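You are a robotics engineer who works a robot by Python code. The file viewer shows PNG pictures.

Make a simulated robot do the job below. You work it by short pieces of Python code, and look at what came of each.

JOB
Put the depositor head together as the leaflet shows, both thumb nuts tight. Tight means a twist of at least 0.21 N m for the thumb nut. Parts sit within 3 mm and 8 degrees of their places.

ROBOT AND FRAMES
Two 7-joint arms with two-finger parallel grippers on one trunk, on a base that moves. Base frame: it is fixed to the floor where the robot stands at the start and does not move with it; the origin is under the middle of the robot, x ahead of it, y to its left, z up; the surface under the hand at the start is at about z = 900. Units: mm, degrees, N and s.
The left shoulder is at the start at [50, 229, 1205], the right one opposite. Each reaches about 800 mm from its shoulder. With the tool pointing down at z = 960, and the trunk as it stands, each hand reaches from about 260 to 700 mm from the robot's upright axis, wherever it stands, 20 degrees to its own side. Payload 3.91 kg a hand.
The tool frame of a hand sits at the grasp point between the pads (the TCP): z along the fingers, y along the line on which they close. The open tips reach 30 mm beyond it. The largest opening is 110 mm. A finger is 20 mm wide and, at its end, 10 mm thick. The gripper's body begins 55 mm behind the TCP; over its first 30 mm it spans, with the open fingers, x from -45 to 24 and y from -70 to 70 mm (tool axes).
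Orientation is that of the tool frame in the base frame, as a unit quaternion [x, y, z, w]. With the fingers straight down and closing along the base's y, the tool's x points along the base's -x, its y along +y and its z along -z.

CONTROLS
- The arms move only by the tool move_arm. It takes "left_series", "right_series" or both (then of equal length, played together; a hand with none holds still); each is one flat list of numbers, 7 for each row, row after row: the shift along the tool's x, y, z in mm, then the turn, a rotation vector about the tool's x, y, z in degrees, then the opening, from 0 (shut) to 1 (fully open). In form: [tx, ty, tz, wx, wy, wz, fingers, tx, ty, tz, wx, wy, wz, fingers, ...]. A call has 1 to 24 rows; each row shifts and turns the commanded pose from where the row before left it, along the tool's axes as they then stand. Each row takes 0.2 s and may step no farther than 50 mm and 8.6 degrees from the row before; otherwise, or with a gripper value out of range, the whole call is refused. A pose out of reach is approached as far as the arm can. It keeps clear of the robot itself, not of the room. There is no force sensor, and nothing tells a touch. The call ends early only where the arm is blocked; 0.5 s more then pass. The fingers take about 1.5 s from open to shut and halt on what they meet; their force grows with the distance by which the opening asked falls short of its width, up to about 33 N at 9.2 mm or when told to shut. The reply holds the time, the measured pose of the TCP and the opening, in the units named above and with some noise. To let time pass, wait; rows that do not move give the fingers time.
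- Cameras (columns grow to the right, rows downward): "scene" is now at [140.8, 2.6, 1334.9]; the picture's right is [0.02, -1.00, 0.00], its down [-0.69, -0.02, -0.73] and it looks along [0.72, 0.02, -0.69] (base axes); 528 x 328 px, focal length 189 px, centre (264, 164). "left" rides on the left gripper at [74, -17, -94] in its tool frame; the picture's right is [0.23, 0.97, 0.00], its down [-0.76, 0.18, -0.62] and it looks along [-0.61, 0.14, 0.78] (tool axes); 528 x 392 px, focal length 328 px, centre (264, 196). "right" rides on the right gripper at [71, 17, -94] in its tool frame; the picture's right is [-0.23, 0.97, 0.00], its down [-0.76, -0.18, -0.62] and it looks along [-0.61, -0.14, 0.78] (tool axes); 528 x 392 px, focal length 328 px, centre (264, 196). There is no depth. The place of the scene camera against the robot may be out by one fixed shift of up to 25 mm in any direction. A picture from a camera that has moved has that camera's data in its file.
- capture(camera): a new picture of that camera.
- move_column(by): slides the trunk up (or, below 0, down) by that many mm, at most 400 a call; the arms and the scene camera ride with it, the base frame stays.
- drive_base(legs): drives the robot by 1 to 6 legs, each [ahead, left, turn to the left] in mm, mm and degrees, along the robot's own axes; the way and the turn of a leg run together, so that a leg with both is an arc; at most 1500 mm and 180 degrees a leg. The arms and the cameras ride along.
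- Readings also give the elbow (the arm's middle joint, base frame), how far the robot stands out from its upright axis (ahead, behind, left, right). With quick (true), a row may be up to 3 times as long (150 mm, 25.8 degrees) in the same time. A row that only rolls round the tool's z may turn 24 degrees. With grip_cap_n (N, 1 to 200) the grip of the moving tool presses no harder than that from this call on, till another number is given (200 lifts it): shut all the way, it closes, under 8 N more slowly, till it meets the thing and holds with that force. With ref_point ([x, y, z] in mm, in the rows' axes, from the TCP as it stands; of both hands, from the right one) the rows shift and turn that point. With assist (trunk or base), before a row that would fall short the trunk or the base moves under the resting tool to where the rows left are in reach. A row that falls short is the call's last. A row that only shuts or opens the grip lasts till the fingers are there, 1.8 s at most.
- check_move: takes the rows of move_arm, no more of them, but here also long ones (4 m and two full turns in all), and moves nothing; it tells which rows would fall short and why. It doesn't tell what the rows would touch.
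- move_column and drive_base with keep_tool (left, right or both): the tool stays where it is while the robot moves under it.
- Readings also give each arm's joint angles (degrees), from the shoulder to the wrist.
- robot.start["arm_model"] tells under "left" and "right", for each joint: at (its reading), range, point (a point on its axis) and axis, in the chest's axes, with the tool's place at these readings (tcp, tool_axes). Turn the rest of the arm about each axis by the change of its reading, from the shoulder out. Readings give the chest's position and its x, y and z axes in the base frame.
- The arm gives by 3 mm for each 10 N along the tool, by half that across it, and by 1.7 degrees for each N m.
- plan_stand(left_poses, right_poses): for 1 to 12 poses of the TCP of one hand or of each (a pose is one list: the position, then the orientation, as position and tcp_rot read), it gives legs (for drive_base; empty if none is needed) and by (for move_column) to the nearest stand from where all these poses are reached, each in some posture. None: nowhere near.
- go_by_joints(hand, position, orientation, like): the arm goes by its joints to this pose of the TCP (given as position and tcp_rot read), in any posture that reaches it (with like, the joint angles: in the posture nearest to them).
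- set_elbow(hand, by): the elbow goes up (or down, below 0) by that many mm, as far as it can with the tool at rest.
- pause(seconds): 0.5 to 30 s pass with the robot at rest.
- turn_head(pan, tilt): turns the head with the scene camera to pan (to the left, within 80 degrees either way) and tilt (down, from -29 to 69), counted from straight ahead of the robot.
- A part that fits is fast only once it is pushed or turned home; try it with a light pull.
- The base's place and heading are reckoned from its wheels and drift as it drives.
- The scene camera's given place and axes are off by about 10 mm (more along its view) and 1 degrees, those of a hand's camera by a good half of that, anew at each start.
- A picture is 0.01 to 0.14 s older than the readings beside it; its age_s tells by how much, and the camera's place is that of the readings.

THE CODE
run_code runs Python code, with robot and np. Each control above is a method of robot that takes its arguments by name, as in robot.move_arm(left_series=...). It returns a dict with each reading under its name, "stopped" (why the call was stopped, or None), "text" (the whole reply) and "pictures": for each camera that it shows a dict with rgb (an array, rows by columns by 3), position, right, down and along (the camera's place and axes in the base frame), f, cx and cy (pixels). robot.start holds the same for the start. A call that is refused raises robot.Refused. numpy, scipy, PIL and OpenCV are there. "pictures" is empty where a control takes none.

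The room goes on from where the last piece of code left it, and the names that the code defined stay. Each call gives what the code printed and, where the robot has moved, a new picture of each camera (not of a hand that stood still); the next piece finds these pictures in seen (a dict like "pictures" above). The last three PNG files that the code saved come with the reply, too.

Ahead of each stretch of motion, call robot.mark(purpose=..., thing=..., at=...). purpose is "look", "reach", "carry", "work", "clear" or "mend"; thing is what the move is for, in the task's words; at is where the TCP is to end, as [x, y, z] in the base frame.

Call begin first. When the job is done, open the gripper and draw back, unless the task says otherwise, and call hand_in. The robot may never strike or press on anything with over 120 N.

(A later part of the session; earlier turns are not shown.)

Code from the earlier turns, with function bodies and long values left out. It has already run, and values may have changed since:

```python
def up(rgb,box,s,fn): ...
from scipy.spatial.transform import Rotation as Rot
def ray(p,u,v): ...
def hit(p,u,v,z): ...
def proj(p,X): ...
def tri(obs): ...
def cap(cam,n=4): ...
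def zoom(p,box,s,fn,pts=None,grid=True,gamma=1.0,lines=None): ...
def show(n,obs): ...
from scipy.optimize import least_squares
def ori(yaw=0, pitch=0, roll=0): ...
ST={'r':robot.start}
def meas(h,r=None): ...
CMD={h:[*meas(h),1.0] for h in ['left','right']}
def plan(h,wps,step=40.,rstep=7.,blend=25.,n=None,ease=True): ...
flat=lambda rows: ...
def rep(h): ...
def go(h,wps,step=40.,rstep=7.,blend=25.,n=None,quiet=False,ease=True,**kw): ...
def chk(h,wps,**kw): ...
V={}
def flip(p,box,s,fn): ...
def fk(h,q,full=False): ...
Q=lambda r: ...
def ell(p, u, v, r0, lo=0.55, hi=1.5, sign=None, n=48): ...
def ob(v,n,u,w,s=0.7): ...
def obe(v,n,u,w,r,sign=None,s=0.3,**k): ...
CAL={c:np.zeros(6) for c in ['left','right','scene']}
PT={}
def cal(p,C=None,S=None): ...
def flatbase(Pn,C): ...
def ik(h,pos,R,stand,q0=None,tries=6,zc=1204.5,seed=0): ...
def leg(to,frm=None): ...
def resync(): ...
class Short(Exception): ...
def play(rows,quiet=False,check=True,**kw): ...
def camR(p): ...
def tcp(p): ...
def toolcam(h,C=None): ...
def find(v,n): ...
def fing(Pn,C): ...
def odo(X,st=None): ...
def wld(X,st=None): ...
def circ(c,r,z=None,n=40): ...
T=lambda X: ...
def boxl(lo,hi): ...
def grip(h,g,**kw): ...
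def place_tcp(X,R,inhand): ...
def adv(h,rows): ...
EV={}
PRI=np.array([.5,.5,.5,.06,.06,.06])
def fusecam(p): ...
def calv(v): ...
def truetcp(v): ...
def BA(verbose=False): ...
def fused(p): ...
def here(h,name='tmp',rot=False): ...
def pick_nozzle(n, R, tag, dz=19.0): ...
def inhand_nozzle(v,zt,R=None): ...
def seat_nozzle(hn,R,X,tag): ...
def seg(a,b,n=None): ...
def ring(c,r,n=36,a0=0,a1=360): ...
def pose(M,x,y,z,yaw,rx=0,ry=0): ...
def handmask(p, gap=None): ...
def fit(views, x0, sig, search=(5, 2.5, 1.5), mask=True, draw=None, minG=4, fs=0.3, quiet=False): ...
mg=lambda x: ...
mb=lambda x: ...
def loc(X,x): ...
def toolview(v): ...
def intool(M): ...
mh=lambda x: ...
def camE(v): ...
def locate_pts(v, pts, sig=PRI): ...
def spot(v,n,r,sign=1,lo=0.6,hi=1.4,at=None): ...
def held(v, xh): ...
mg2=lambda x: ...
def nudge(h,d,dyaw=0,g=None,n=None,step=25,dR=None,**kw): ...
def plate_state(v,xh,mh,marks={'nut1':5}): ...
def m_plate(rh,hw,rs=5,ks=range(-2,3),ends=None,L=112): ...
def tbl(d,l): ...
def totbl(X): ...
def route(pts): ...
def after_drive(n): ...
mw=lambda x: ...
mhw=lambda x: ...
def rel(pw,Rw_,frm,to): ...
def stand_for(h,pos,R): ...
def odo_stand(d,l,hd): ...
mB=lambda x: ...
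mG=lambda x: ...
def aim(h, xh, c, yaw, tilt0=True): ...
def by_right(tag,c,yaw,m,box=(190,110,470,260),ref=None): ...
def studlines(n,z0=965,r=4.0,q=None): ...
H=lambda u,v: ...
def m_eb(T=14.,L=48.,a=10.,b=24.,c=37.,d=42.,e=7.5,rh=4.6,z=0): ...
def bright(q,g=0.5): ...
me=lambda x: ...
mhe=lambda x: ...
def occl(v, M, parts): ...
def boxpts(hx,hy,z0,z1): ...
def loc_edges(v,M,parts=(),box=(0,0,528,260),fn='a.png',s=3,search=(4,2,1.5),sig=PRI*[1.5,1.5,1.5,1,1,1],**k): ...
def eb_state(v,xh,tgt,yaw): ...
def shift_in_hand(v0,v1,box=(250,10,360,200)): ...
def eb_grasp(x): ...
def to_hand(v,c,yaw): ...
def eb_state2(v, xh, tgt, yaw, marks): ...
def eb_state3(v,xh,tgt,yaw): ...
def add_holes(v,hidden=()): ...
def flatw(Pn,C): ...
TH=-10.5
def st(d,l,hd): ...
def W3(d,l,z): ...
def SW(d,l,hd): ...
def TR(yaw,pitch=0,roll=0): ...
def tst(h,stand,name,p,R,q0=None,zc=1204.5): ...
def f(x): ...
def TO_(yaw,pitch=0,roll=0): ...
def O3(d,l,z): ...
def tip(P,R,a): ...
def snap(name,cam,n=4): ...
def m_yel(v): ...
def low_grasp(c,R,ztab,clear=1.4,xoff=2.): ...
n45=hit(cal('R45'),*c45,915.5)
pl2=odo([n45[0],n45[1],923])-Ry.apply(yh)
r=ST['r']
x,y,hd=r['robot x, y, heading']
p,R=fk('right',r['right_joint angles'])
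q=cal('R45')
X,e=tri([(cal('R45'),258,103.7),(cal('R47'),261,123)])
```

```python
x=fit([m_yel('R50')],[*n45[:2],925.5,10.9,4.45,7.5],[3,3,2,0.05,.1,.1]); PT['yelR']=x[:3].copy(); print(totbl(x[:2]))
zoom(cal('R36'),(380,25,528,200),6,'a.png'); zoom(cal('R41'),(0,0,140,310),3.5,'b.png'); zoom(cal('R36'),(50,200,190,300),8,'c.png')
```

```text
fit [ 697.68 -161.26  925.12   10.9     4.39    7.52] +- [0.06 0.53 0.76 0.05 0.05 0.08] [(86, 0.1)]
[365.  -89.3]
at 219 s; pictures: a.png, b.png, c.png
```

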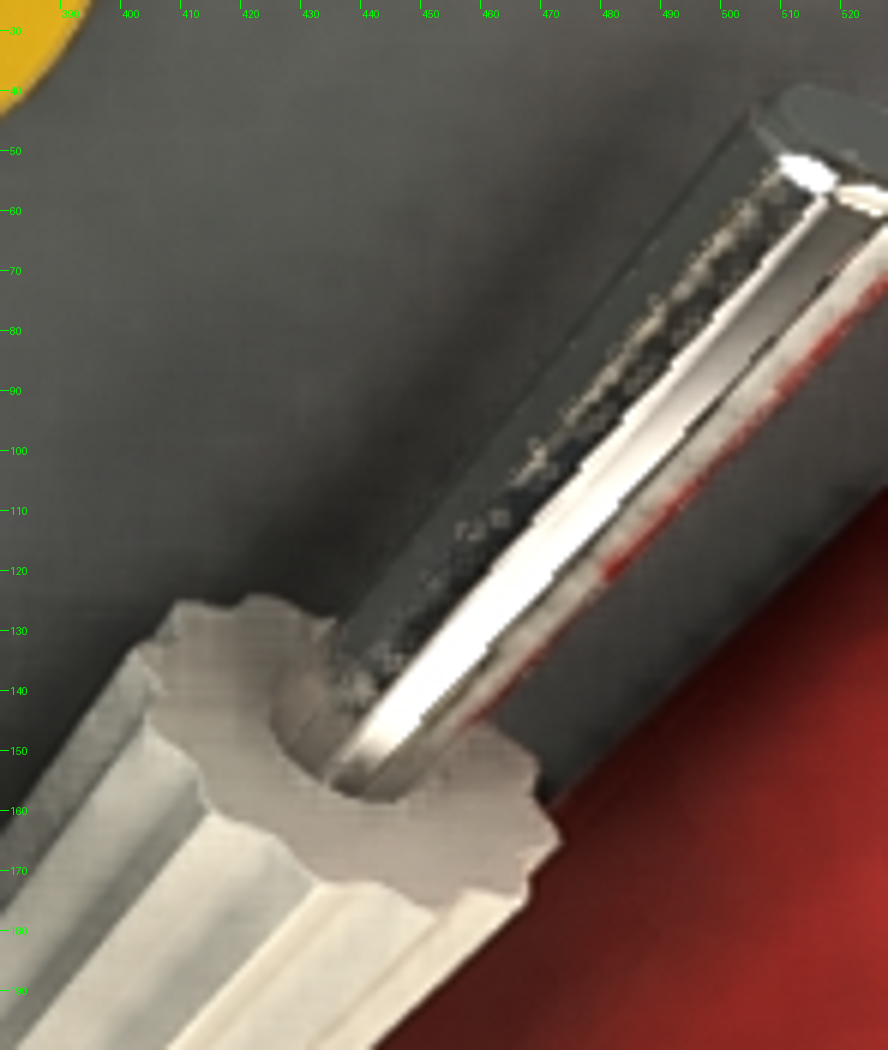

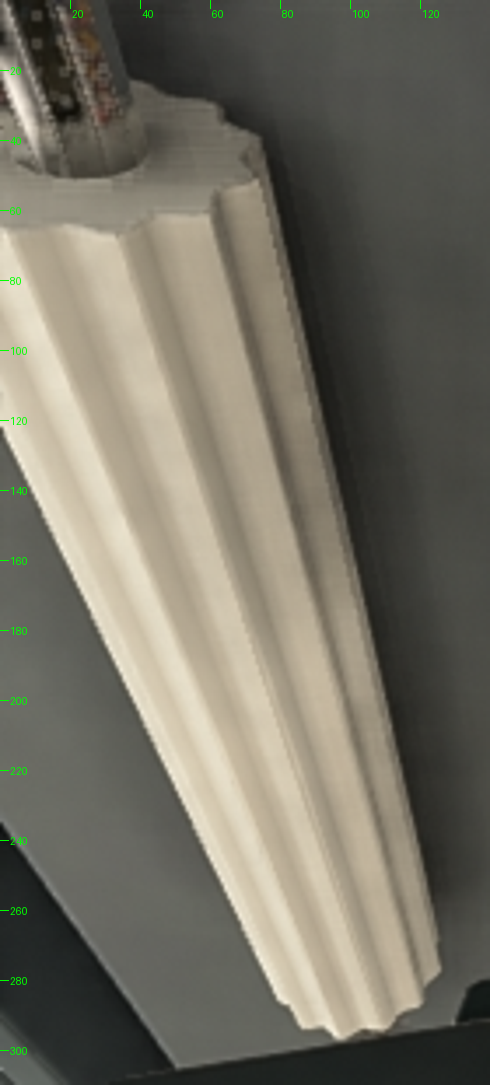

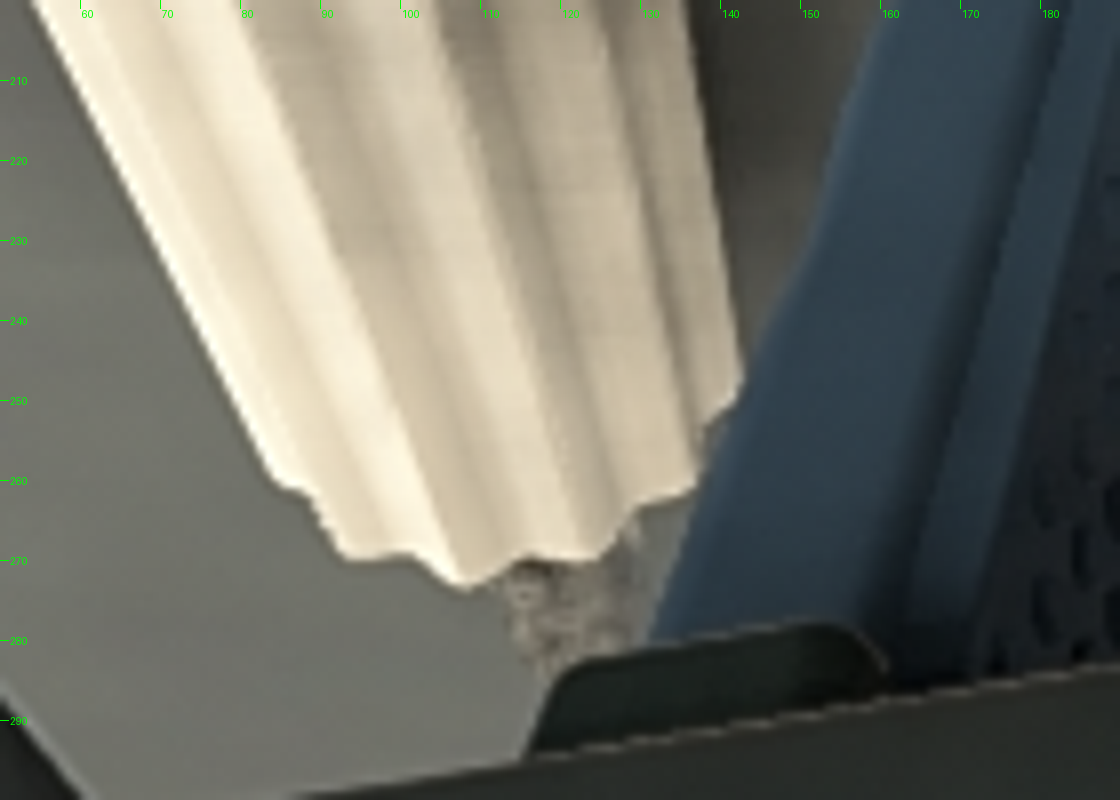

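```python
def roller_edges(cam,c,ax,ph,R,L,LS=137.5,dv=2.0,rs=6.,shaft=True,ends=True,up=np.array([0,0,1.])):
    # fixed choice of visible edges is made by the caller through a frozen list
    ax=ax/np.linalg.norm(ax); e1=np.cross(ax,up); e1/=np.linalg.norm(e1); e2=np.cross(e1,ax)
    return e1,e2
def roller_model(q,x0,shaft=True,sil=True,frame=None):
    # x: cx,cy,cz,yaw(of the axis, from y),phase,R,L,LS,tilt
    def geo(x):
        Rm=Rot.from_euler('ZX',[x[3],x[8]],degrees=True).as_matrix(); return np.array(x[:3]),Rm[:,1],Rm[:,0],Rm[:,2]
    c,ax,e1,e2=geo(x0); d=q['position']-c; along=d@ax; dr=d-along*ax; D=np.linalg.norm(dr); a0=np.degrees(np.arctan2(dr@e2,dr@e1))
    half=np.degrees(np.arccos(x0[5]/D)); ang=x0[4]+15*np.arange(24); rel_=(ang-a0+180)%360-180
    tips=np.arange(0,24,2); ks=[tips[np.argmin(np.abs(rel_[tips]-s*half))] for s in(-1,1)]
    def mod(x):
        c,ax,e1,e2=geo(x); P=lambda k,s:c+s*ax+(x[5]-(2.0 if k%2 else 0))*(np.cos(np.radians(x[4]+15*k))*e1+np.sin(np.radians(x[4]+15*k))*e2)
        out=[]
        for s in(-1,1):
            facing=s*along>x0[6]
            for k in range(24):
                m=(rel_[k]+7.5+180)%360-180
                if abs(m)<half-8 or (facing and abs(m)<125): out.append(seg(P(k,s*x[6]),P(k+1,s*x[6]),2))
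        if sil:
            for k in ks: out.append(seg(P(k,-x[6]),P(k,x[6]),30))
        if shaft:
            hs=np.degrees(np.arccos(6/D))
            for s in(-1,1):
                for t in(-1,1):
                    o=6*(np.cos(np.radians(a0+t*hs))*e1+np.sin(np.radians(a0+t*hs))*e2)
                    out.append(seg(c+o+s*ax*(x[6]+(22 if s*along<x0[6] else 8)),c+o+s*ax*(x[7]-2),8))
                th=np.radians(a0+(180 if s*along>x0[7] else 0)+np.linspace(-60,60,8))
                f=lambda th:c+s*ax*(x[7]-0.5)+5.7*(np.cos(th)[:,None]*e1+np.sin(th)[:,None]*e2)
                out.append(np.stack([f(th),f(th+.01)],1))
        return np.concatenate(out)
    return mod
def tipfit(obs,x0,sig):
    def tipsP(x,s):
        Rm=Rot.from_euler('ZX',[x[3],x[8]],degrees=True).as_matrix(); a=np.radians(x[4]+30*np.arange(12))
        return x[:3]+s*x[6]*Rm[:,1]+x[5]*(np.cos(a)[:,None]*Rm[:,0]+np.sin(a)[:,None]*Rm[:,2])
    def f(x):
        o=[]
        for q,s,pts in obs:
            uv=proj(q,tipsP(x,s))
            for p in pts: d=uv-p; o.append(d[np.argmin(np.linalg.norm(d,axis=1))])
        return np.r_[np.ravel(o),(x-x0)/sig]
    best=None
    for ph in (0,8,15,22):
        for dx in (-3,0,3):
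            x=np.array(x0,float); x[4]=ph; x[0]+=dx; s=least_squares(f,x)
            if best is None or s.cost<best.cost: best=s
    print(np.round(best.x,2),'rms',np.sqrt(np.mean(best.fun[:-9]**2)).round(2),totbl(best.x[:2])); return best.x
x0=np.r_[W3(566,-390,917),TH,0,17,87.5,137.5,0]
xr2=tipfit([(cal('R41'),-1,[(34,67.5),(60,60.5),(74,51.5),(74.5,38.5),(62,29)]),(cal('R41'),1,[(80,286),(86,294),(97,297),(110,294),(120,287),(125.5,277)]),(cal('R36'),1,[(84.5,260.5),(93,269.5),(108,273.3),(124,269.5),(137,260.5)])],x0,np.array([10,10,0.5,3,100,2,5,1,0.05]))
x0=np.r_[W3(417,-314,917),TH+2,0,17,xr2[6],137.5,0]
xr1=tipfit([(cal('R36'),-1,[(402,133),(409.5,125),(423,124),(436,128),(404,145),(414.5,160.5),(432.5,172),(452.5,176),(467.5,175),(473.5,165.5),(469.5,153)])],x0,np.array([10,10,0.5,0.5,100,2,0.01,1,0.05]))
```

```text
[ 837.2 -496.8  916.9  -10.7    0.6   16.    89.   137.5   -0. ] rms 0.48 [ 563.3 -393.9]
[ 708.6 -396.3  917.    -8.9    0.8   16.    89.   137.5    0. ] rms 1.12 [ 418.6 -318.4]
at 219 s; pictures: none, as the robot has not moved
```

```python
R1=TO_(91.6,0,8)
c1=odo(xr1[:3]); p1=tip(c1,R1,22)
robot.mark(purpose='reach',thing='white fluted roller',at=[float(v) for v in p1])
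c=CMD['right'][0]
go('right',[(O3(388,-170,1015),TO_(108,9,2),0.36),(tip(p1,R1,80),R1,0.385),(tip(p1,R1,50),R1,0.385)],step=38)
here('right','R51'); snap('S15','scene',8); EV['S15']=EV['S12']
q=cal('R51')
x=fit([(q,roller_model(q,xr1))],xr1,[3,3,0.5,1,5,0.3,0.3,3,0.05],draw={0:((140,0,400,290),4,'a.png')})
```

```text
right at [ 697.3 -366.8  986.9] err [-2.4 -2.2 -1.4] rot err [0.4 0.1 0. ] gap 41.8 J [106.5, 78.8, -114.6, 93.4, -90.9, 74.1, -67.3] elb [1018.0, -349.0, 1218.5] t 221.2
fit [ 706.19 -392.79  917.1    -8.87   -0.71   16.33   89.02  137.5     0.01] +- [0.09 0.59 0.49 0.04 0.86 0.06 0.3  3.   0.05] [(79, 0.1)]
at 221 s; pictures: scene, right, a.png
```

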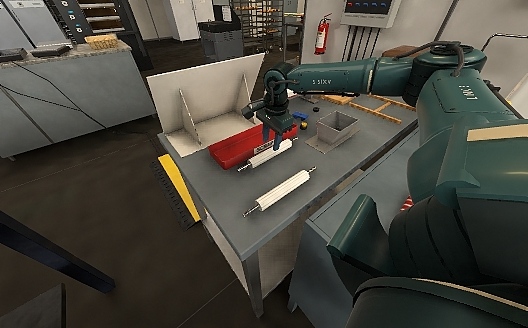

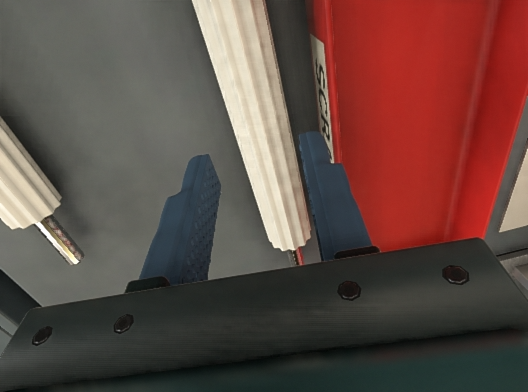

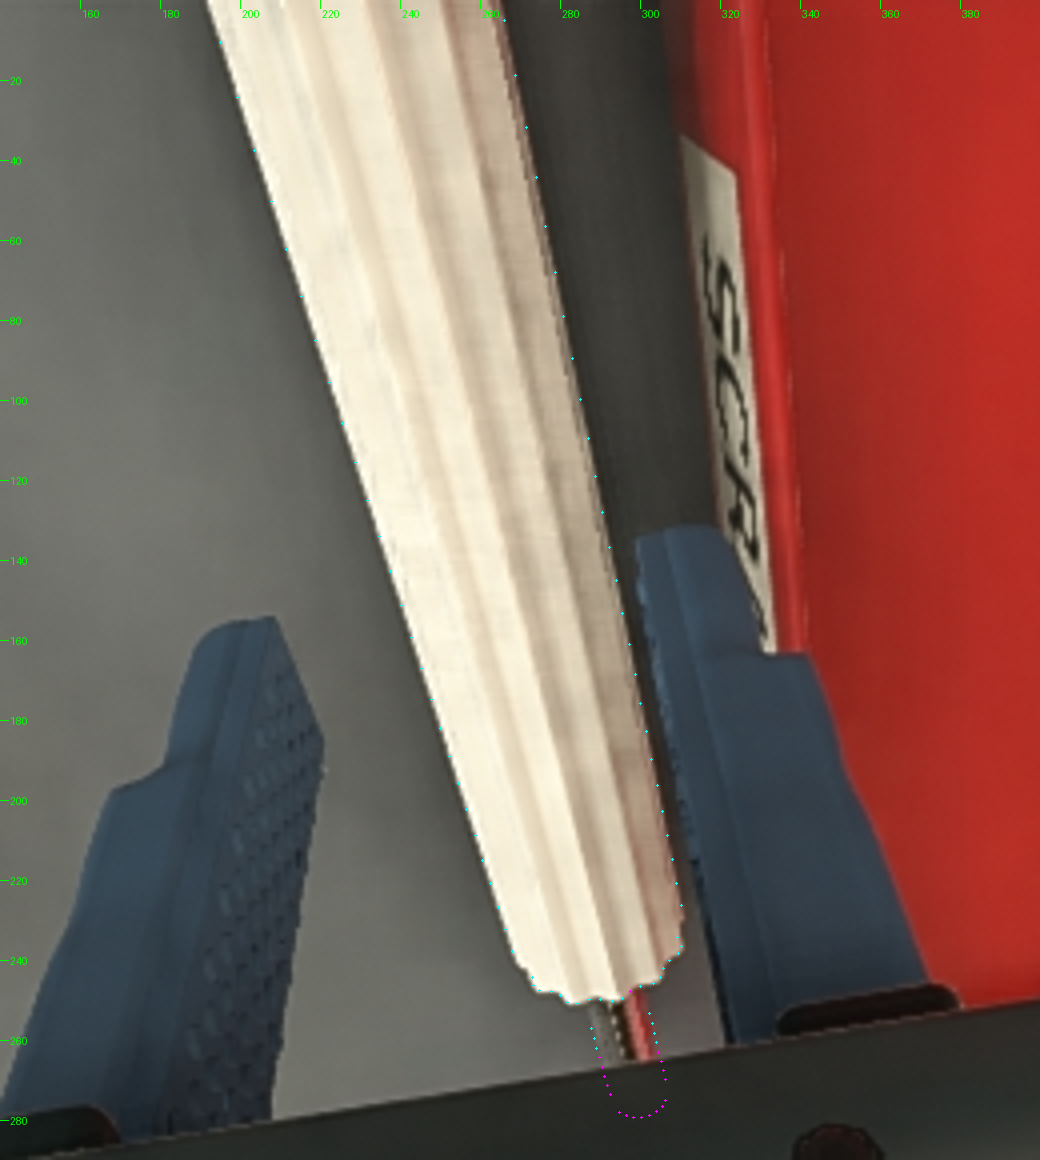

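```python
print(PRI)
def camx(v,i):
    p=V[v]; c=p['cam']; return lambda x:cal(p,{**CAL,c:CAL[c]+x[i:i+6]})
def rx(x,k): o=4*k; return np.r_[x[o],x[o+1],x[8],x[o+2],x[o+3],x[9],x[10],x[11],0]
x0=np.r_[707,-394.5,-8.9,0, 837.2,-495.5,-10.7,0.5, 917,16.2,90,137.5]
vs=['R35','R36','R41','R51']
# first each view alone, for a start of its error
use={'R35':(0,1),'R36':(0,1),'R41':(1,),'R51':(0,1)}
def modv(v,x0):
    ms=[(k,roller_model(cal(v),rx(x0,k))) for k in use[v]]
    return lambda x:np.concatenate([m(rx(x,k)) for k,m in ms])
X0=np.r_[x0,np.zeros(6*len(vs))]; SG=np.r_[3,3,1,5,3,3,1,5,1,0.5,3,3,np.tile(PRI*1.3,len(vs))]
views=[(camx(v,12+6*i),modv(v,x0)) for i,v in enumerate(vs)]
XJ=fit(views,X0,SG,search=(7,5,3,2,1.5),draw={0:((140,0,528,290),3,'a.png'),1:((0,0,528,290),2.4,'b.png'),3:((0,0,330,290),3.5,'c.png')})
```

```text
[0.5 0.5 0.5 0.1 0.1 0.1]
fit [ 706.35 -392.83   -8.86    0.03  838.63 -494.59  -10.44   -0.66  915.58   16.45   90.25  137.2     0.07   -0.48    0.11    0.01   -0.03   -0.
    0.27    0.55    0.18    0.      0.01    0.05   -0.22    0.48   -0.36    0.      0.01   -0.03   -0.21   -0.22   -0.33    0.     -0.03   -0.03] +- [0.4  0.73 0.06 0.4  0.43 0.45 0.05 0.36 0.53 0.06 0.32 0.47 0.41 0.38 0.38 0.06 0.06 0.06 0.36 0.36 0.35 0.06 0.05 0.05 0.38 0.4  0.41 0.06 0.06
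 0.07 0.48 0.45 0.38 0.07 0.06 0.06] [(118, 0.1), (101, 0.12), (97, 0.1), (125, 0.11)]
at 221 s; pictures: a.png, b.png, c.png
```

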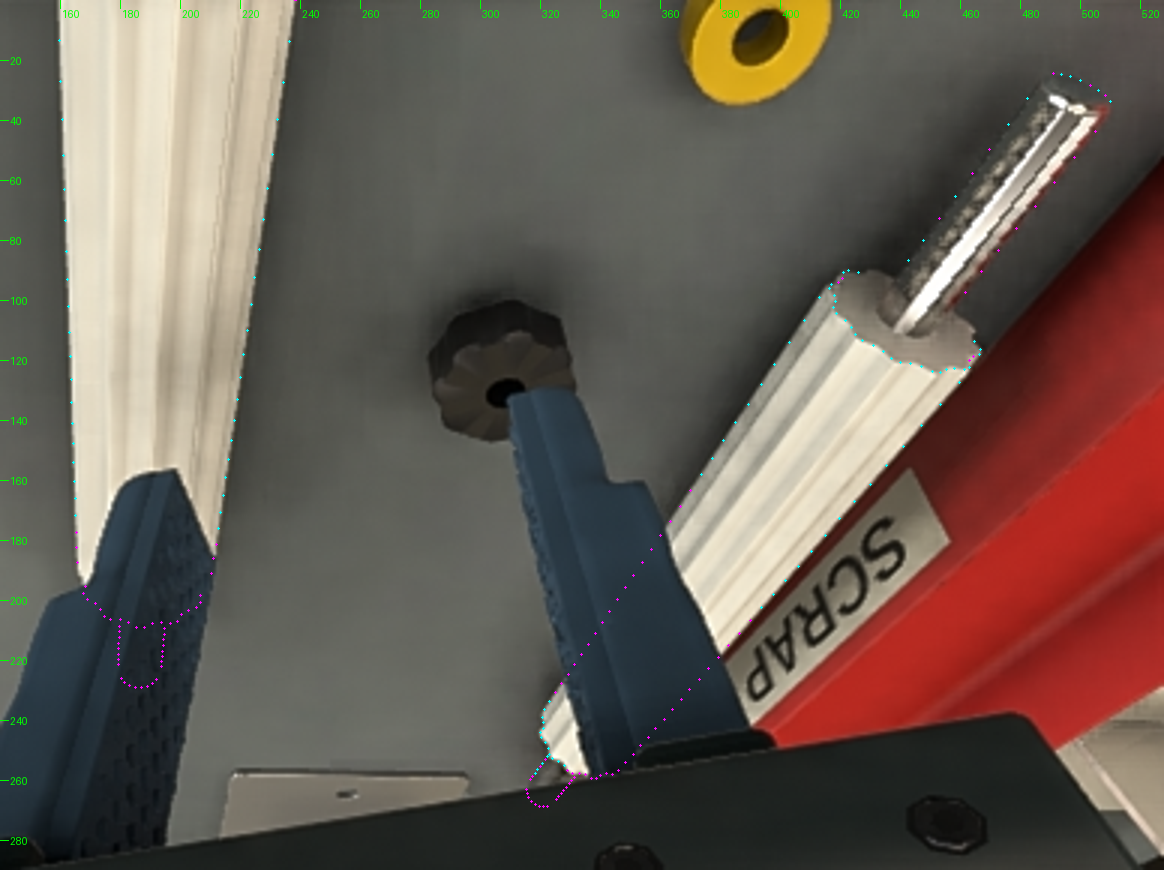

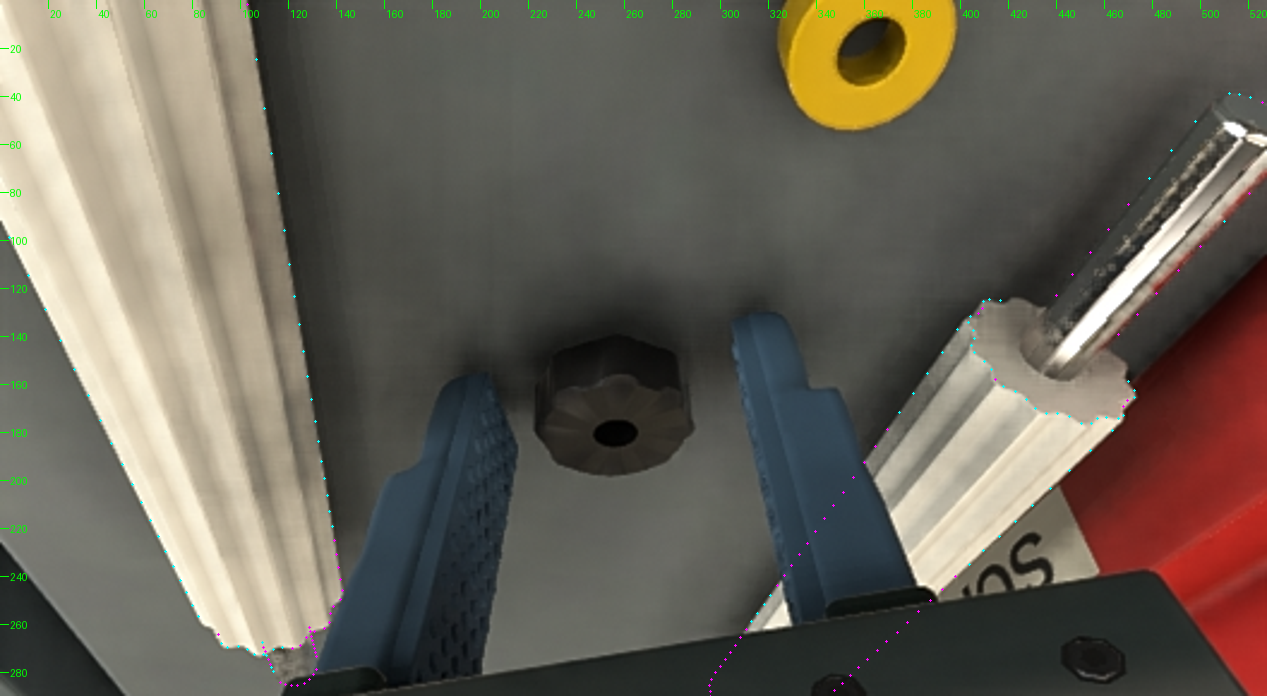

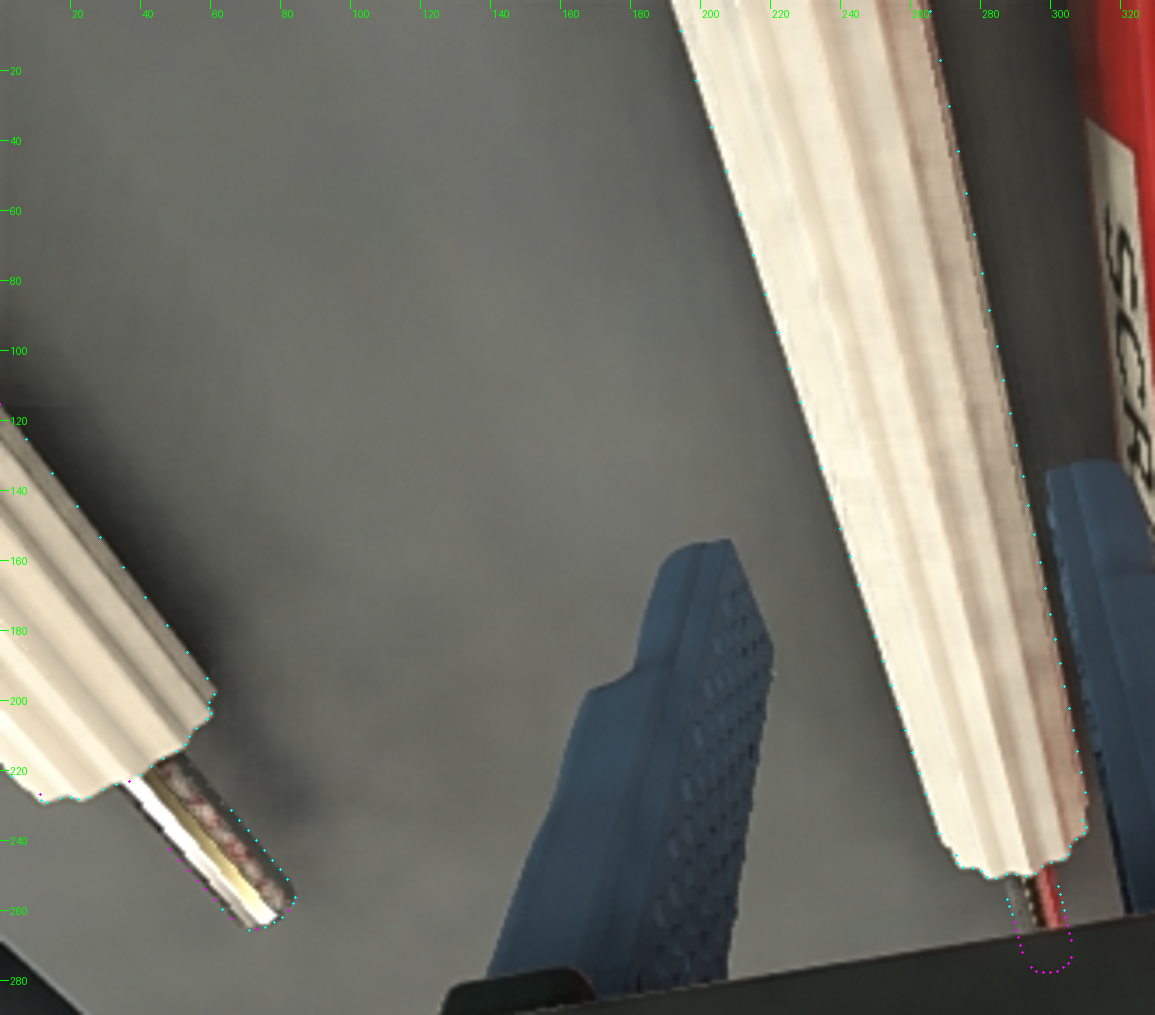

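```python
for i,v in enumerate(vs): EV[v]=XJ[12+6*i:18+6*i].copy()
xr1=rx(XJ,0); xr2=rx(XJ,1)
R1=TO_(90+xr1[3]-TH,0,8); p1=tip(odo(xr1[:3]),R1,22)
here('right','tmp',rot=True)
go('right',[(tip(p1,R1,26),R1,0.385),(p1+[0,0,0.5],R1,0.385)],step=16,blend=10)
here('right','R52'); print(CMD['right'][0]-p1)
q=cal('R52')
x=fit([(q,roller_model(q,xr1))],xr1,[3,0.1,1.5,1,5,0.03,0.03,0.1,0.05],draw={0:((140,0,400,290),4,'a.png')})
p,R=truetcp('R52'); print('roller in tool',R.inv().apply(xr1[:3]-p),R.inv().apply(x[:3]-p))
```

```text
right at [ 690.8 -358.4  939.1] err [-0.1  1.   1.2] rot err [-0.3  0.  -0. ] gap 41.8 J [99.7, 76.3, -116.2, 88.6, -89.9, 65.7, -69.5] elb [1005.5, -350.8, 1215.5] t 222.5
[0.5 1.3 1.7]
fit [ 705.42 -392.83  916.27   -8.86    0.13   16.45   90.25  137.2     0.  ] +- [0.19 0.1  0.35 0.05 4.97 0.03 0.03 0.1  0.05] [(46, 0.1)]
roller in tool [ 1.3 -0.1 23.7] [ 1.5  0.9 23.1]
at 223 s; pictures: scene, right, a.png
```

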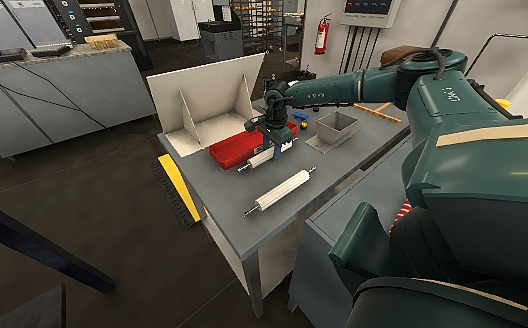

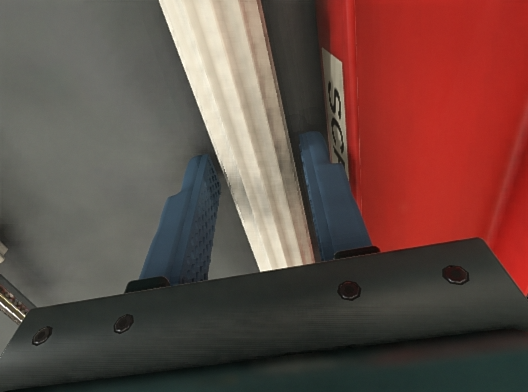

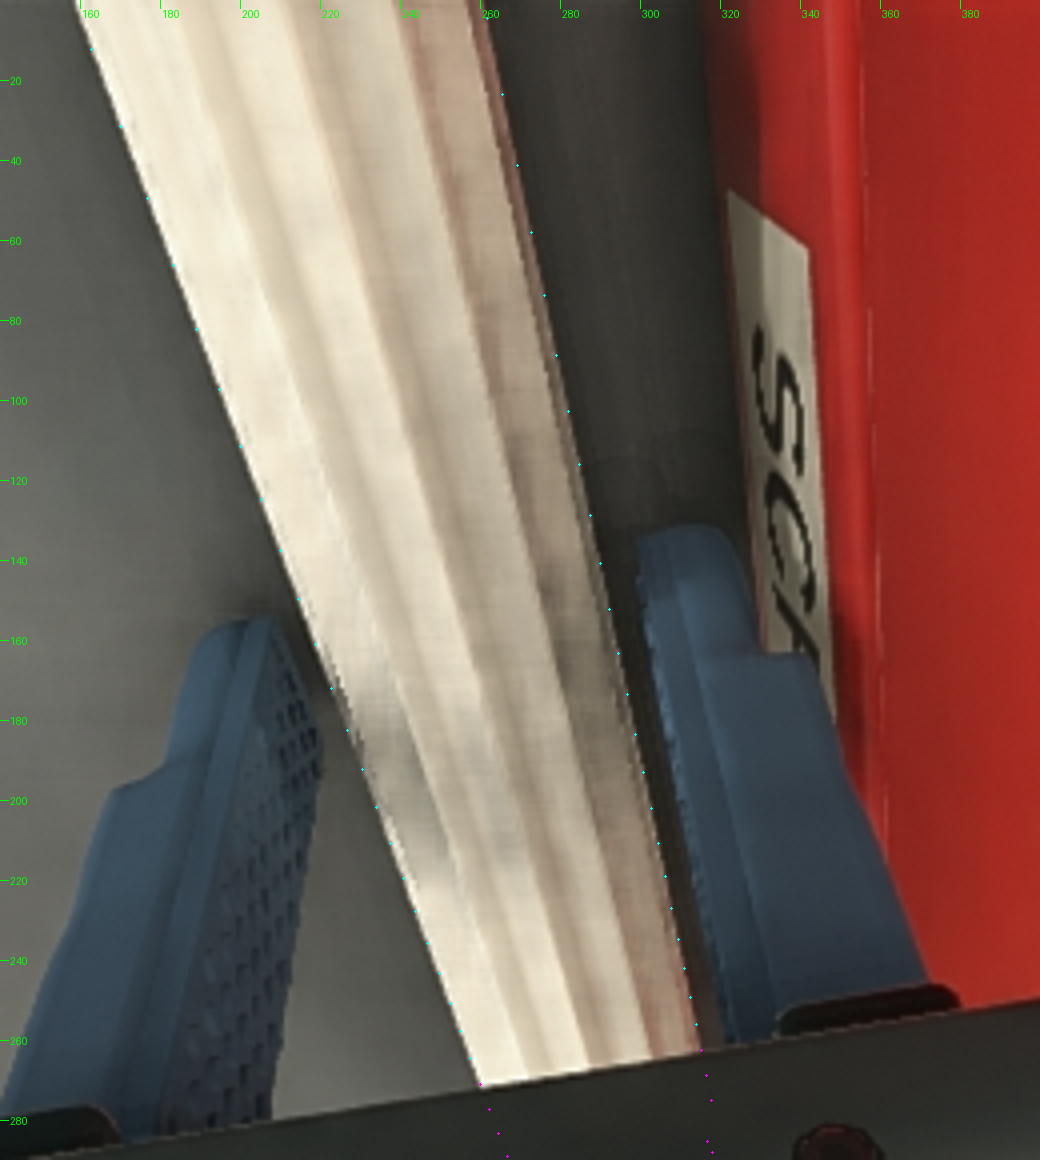

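```python
R=CMD['right'][1]
go('right',[(CMD['right'][0]+R.apply([1.2,0.5,2.4]),R,0.385)],n=2,quiet=True)
here('right','R53'); snap('R53','right',8)
p,R=truetcp('R53'); print('roller in tool',R.inv().apply(xr1[:3]-p))
grip('right',0.0)
here('right','R54'); snap('R54','right',8)
q=cal('R54')
x=fit([(q,roller_model(q,xr1))],xr1,[3,0.1,1.5,1,15,0.03,0.03,0.1,0.05],draw={0:((140,0,400,290),4,'a.png')})
p,R=truetcp('R54'); print('roller in tool',R.inv().apply(xr1[:3]-p),R.inv().apply(x[:3]-p), R.inv().apply(Rot.from_euler('z',x[3],degrees=True).apply([0,1,0]))*57.3)
```

```text
roller in tool [-0.8 -0.8 21.9]
gap 32.2 t 224.1
fit [ 705.63 -392.83  916.55   -8.87    0.86   16.45   90.25  137.2    -0.  ] +- [ 0.55  0.1   0.43  0.06 14.58  0.03  0.03  0.1   0.05] [(25, 0.08)]
roller in tool [-0.8 -0.8 21.8] [-0.6  0.  20.9] [-57.3   0.   -0.3]
at 224 s; pictures: scene, right, a.png
```

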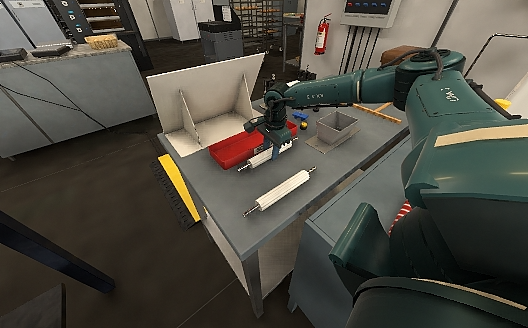

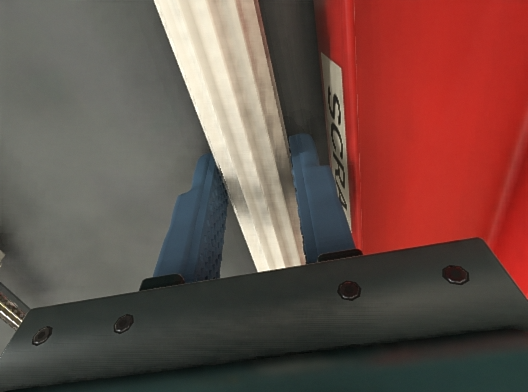

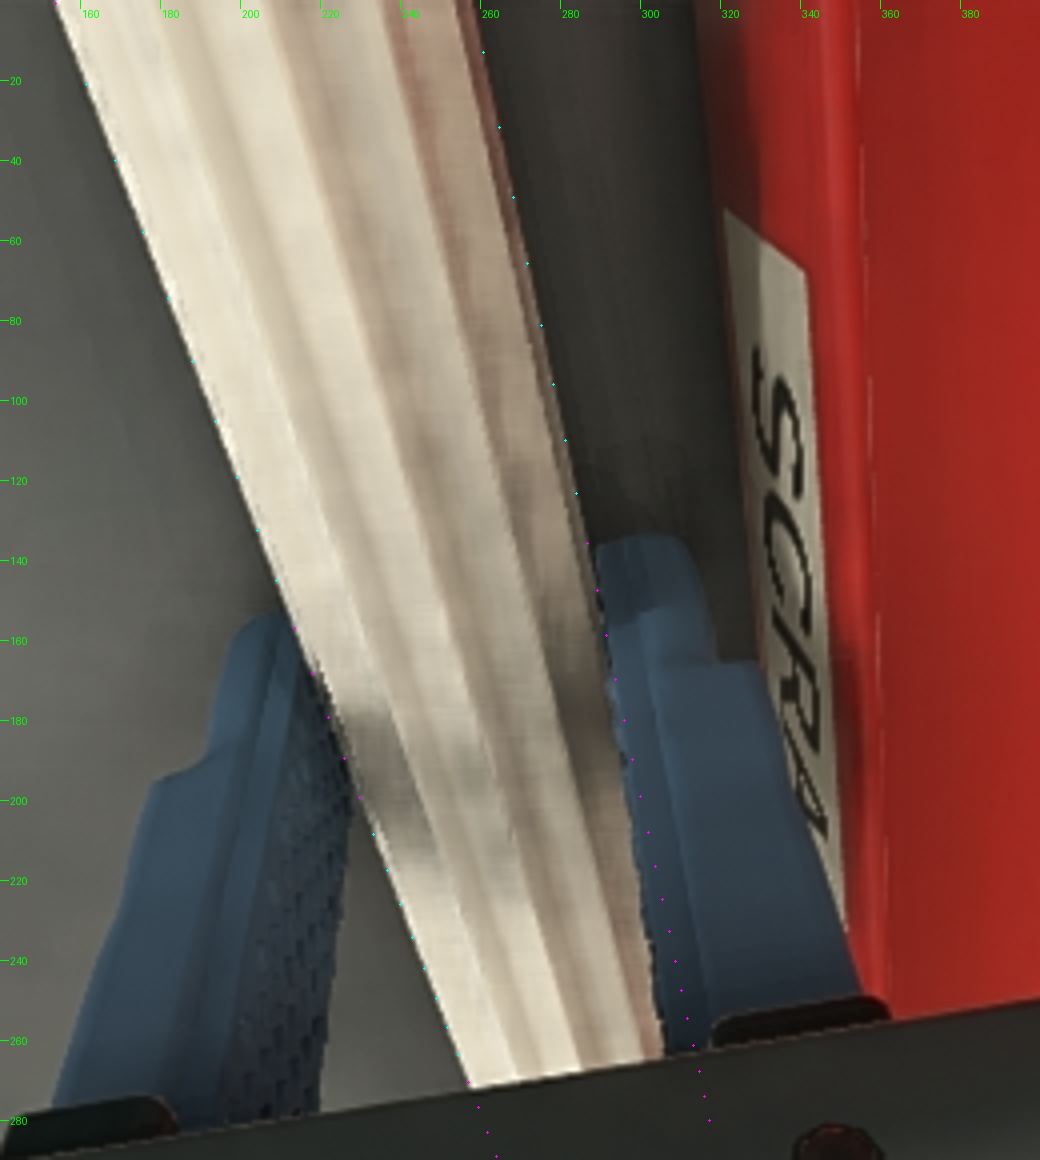

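```python
RH={'right':np.array([-0.7,0,21.0])}
def brel(a,l,z,st_=None):
    x,y,hd=st_ or ST['r']['robot x, y, heading']; return Rot.from_euler('z',hd,degrees=True).apply([a,l,z])+[x,y,0]
def bori(yaw,pitch=0,roll=0): return ori(yaw+ST['r']['robot x, y, heading'][2],pitch,roll)
qR=ST['r']['right_joint angles']
for stand in [(935,-718,155),(935,-718,150),(950,-723,150)]:
    tst('left',stand,'r2 270',W3(564,-391,938),TR(270))
    tst('left',stand,'r2 hover',W3(564,-391,1030),TR(270))
c,R=CMD['right'][:2]
park=brel(330,-390,1120)
robot.mark(purpose='carry',thing='white fluted roller',at=[float(v) for v in park])
go('right',[(tip(c,R,30),R,0)],step=12,quiet=True)
here('right','R55')
q=cal('R55'); p,R=truetcp('R55'); c_=p+R.apply(RH['right'])
x=fit([(q,roller_model(q,np.r_[c_,xr1[3:]]))],np.r_[c_,xr1[3:]],[3,0.1,1.5,1,15,0.03,0.03,0.1,1],draw={0:((140,0,400,290),4,'a.png')})
print(R.inv().apply(x[:3]-p), shift_in_hand('R54','R55',(200,20,260,120)), ST['r']['right_finger_gap'])
```

```text
left  r2 270     e=   0.0 [83, -16, -97, 51, -92, 82, 2] elbow [572.0, -689.0] 1169
left  r2 hover   e=   0.0 [96, -15, -97, 54, -80, 87, 3] elbow [569.0, -691.0] 1235
left  r2 270     e=   0.0 [85, -8, -98, 60, -91, 81, 8] elbow [545.0, -687.0] 1175
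left  r2 hover   e=   0.0 [98, -7, -99, 62, -79, 85, 8] elbow [543.0, -690.0] 1242
left  r2 270     e=   0.0 [85, -9, -98, 55, -91, 81, 4] elbow [564.0, -688.0] 1173
left  r2 hover   e=   0.0 [97, -8, -99, 57, -79, 86, 4] elbow [561.0, -691.0] 1238
fit [ 710.25 -391.78  946.05   -8.96    0.28   16.45   90.25  137.2    -0.18] +- [ 0.54  0.1   0.74  0.11 13.98  0.03  0.03  0.1   0.67] [(25, 0.09)]
[-0.7  0.  20.9] ((0.5373746363700036, 0.6410524575732168), 0.3190703778266907) 32.1
at 225 s; pictures: scene, right, a.png
```

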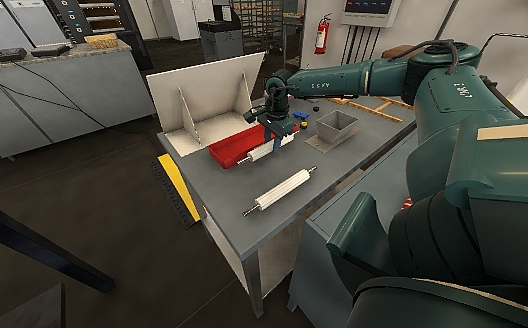

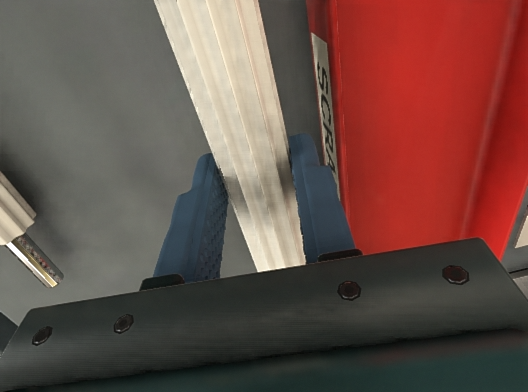

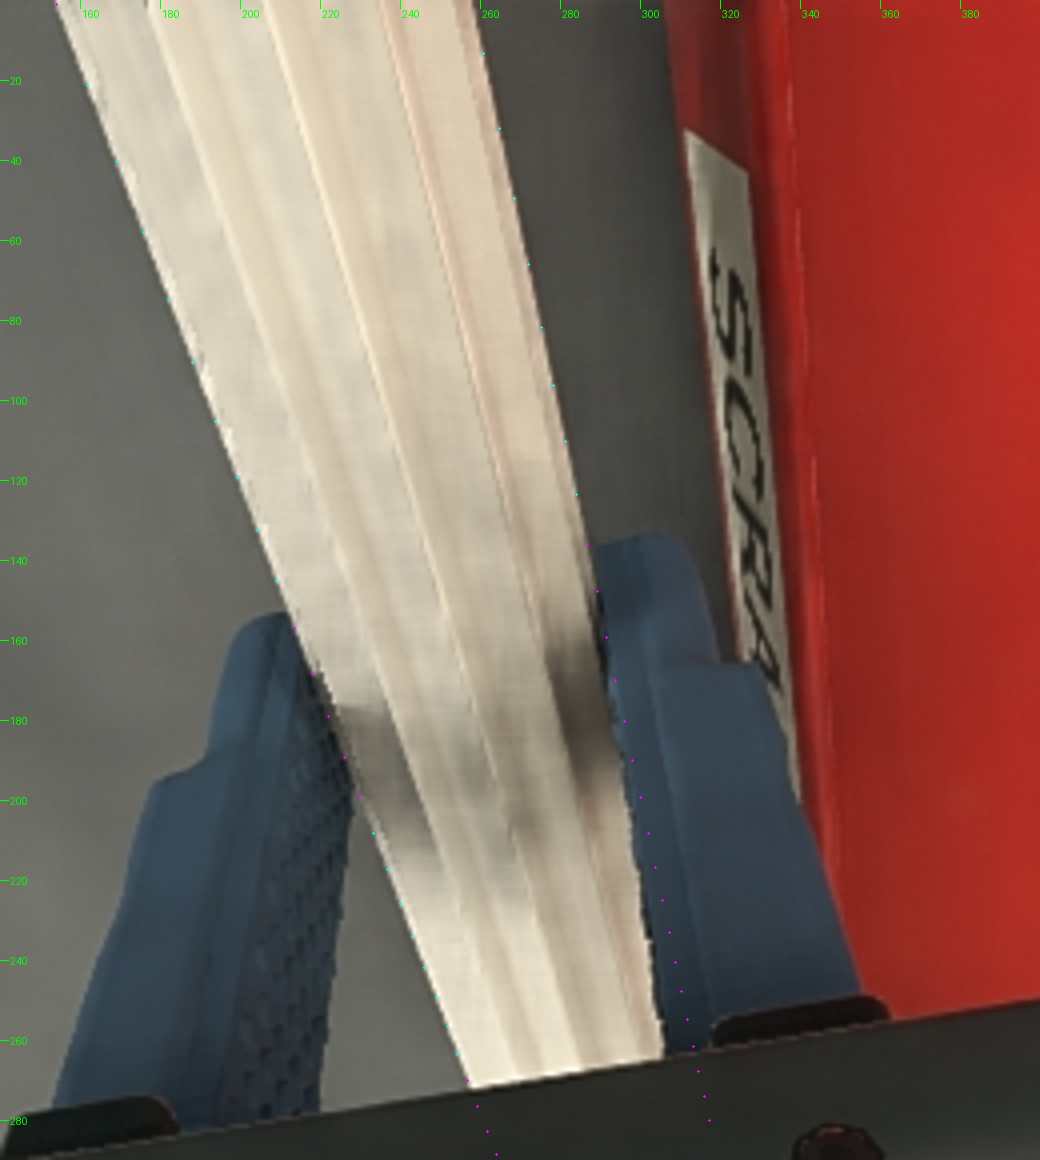

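```python
c,R=CMD['right'][:2]
go('right',[(c+[4,0,70],R,0),(park,bori(-90),0)],step=35)
robot.mark(purpose='reach',thing='second white fluted roller',at=[float(v) for v in odo(xr2[:3])+[0,0,22]])
r=robot.drive_base(legs=[[0,0,-37]]); ST['r']=r; print(r['stopped'],r['robot x, y, heading'],r['stands out']); after_drive(7)
r=robot.turn_head(pan=-5,tilt=48); ST['r']=r
snap('S16','scene',6); snap('R56','right')
zoom(cal('S16'),(0,0,528,328),2.4,'a.png',pts=[xr2[:3],PT['yelR'],PT['nut1']])
```

```text
right at [ 804.7 -473.2 1119.3] err [ 0.4  0.4 -0.7] rot err [-0.2  0.3 -0.2] gap 32.1 J [123.8, 86.6, -103.3, 120.2, -77.7, 106.2, -54.8] elb [1063.4, -344.1, 1217.2] t 227.7
None [1100.6, -889.3, 138.1] [405.0, 295.0, 521.0, 600.0]
at 231 s; pictures: scene, right, left, a.png
```

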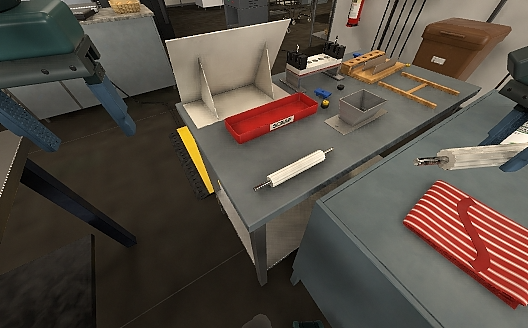

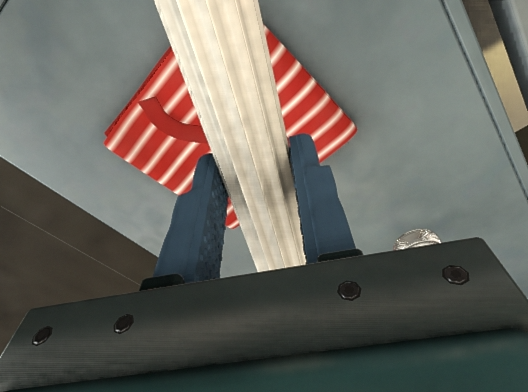

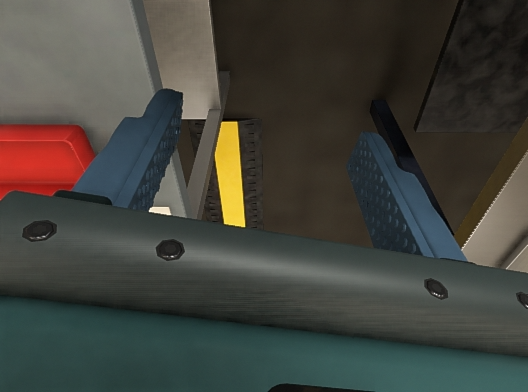

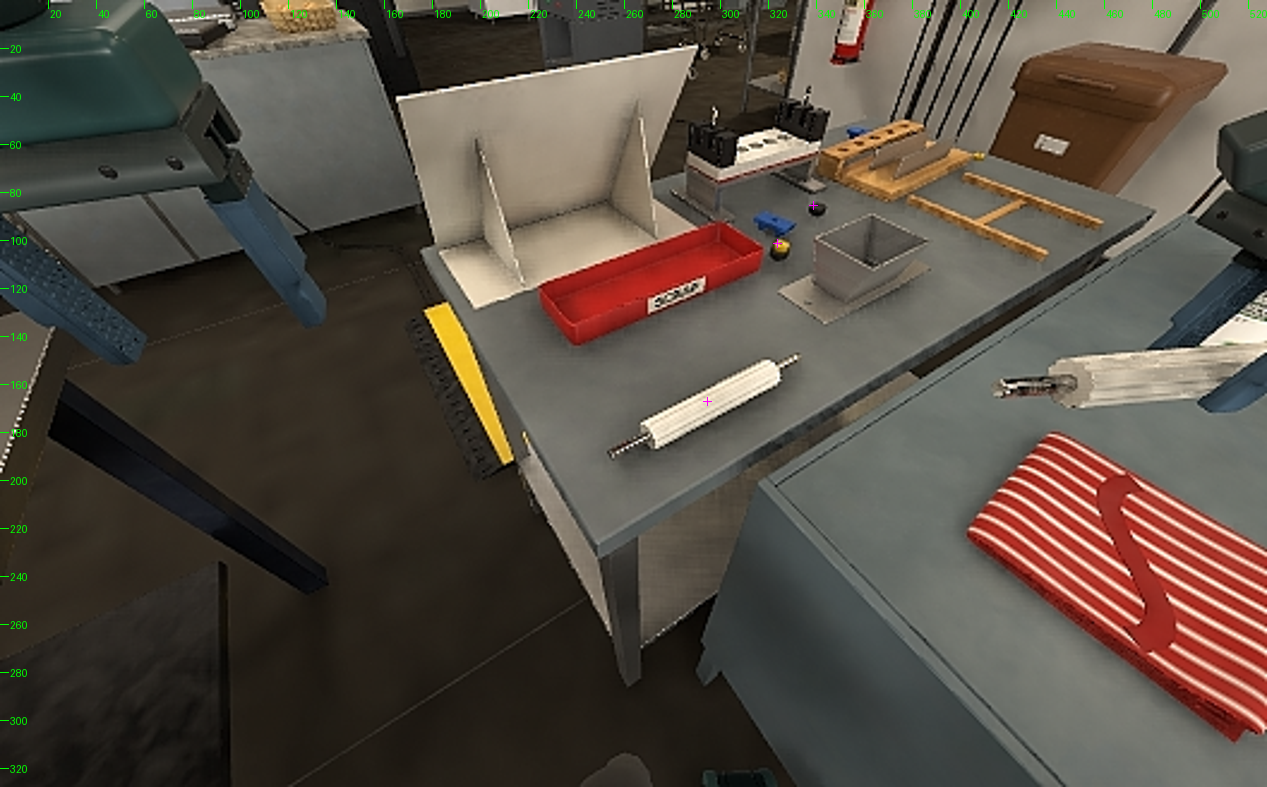

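```python
R2=TO_(270+xr2[3]-TH); p2=tip(odo(xr2[:3]),R2,22)
tq=toolcam('left')
for h in (50,70,90): print(h,proj(tq,np.array([[-90,0,22+h-16.5],[-137,0,22+h]])))
wp=[(O3(575,-470,1085),TO_(240,2),0.5),(tip(p2,R2,80),R2,0.43)]
robot.mark(purpose='reach',thing='second white fluted roller',at=[float(v) for v in p2])
go('left',wp,step=40,rstep=8)
here('left','L64',rot=True); snap('L64','left',8)
q=cal('L64')
x=fit([(q,roller_model(q,xr2))],xr2,[5,5,1.5,2,15,0.03,0.03,0.3,0.05],search=(10,6,3,1.5),draw={0:((140,0,400,260),4,'a.png')})
```

```text
50 [[238.2 231.8]
 [228.9 257.5]]
70 [[239.8 211.9]
 [230.8 239.1]]
90 [[241.2 194.4]
 [232.5 222.7]]
left at [ 812.2 -470.2 1015.7] err [-0.  -0.1 -1.9] rot err [-0.3 -0.  -0.2] gap 47.3 J [96.6, -12.7, -101.3, 52.9, -77.0, 84.1, 1.2] elb [749.8, -758.8, 1233.2] t 234.5
fit [ 842.23 -492.16  915.31  -10.79    0.02   16.45   90.25  137.2    -0.  ] +- [0.07 0.57 0.66 0.06 0.88 0.03 0.03 0.3  0.05] [(67, 0.11)]
at 235 s; pictures: scene, left, a.png
```

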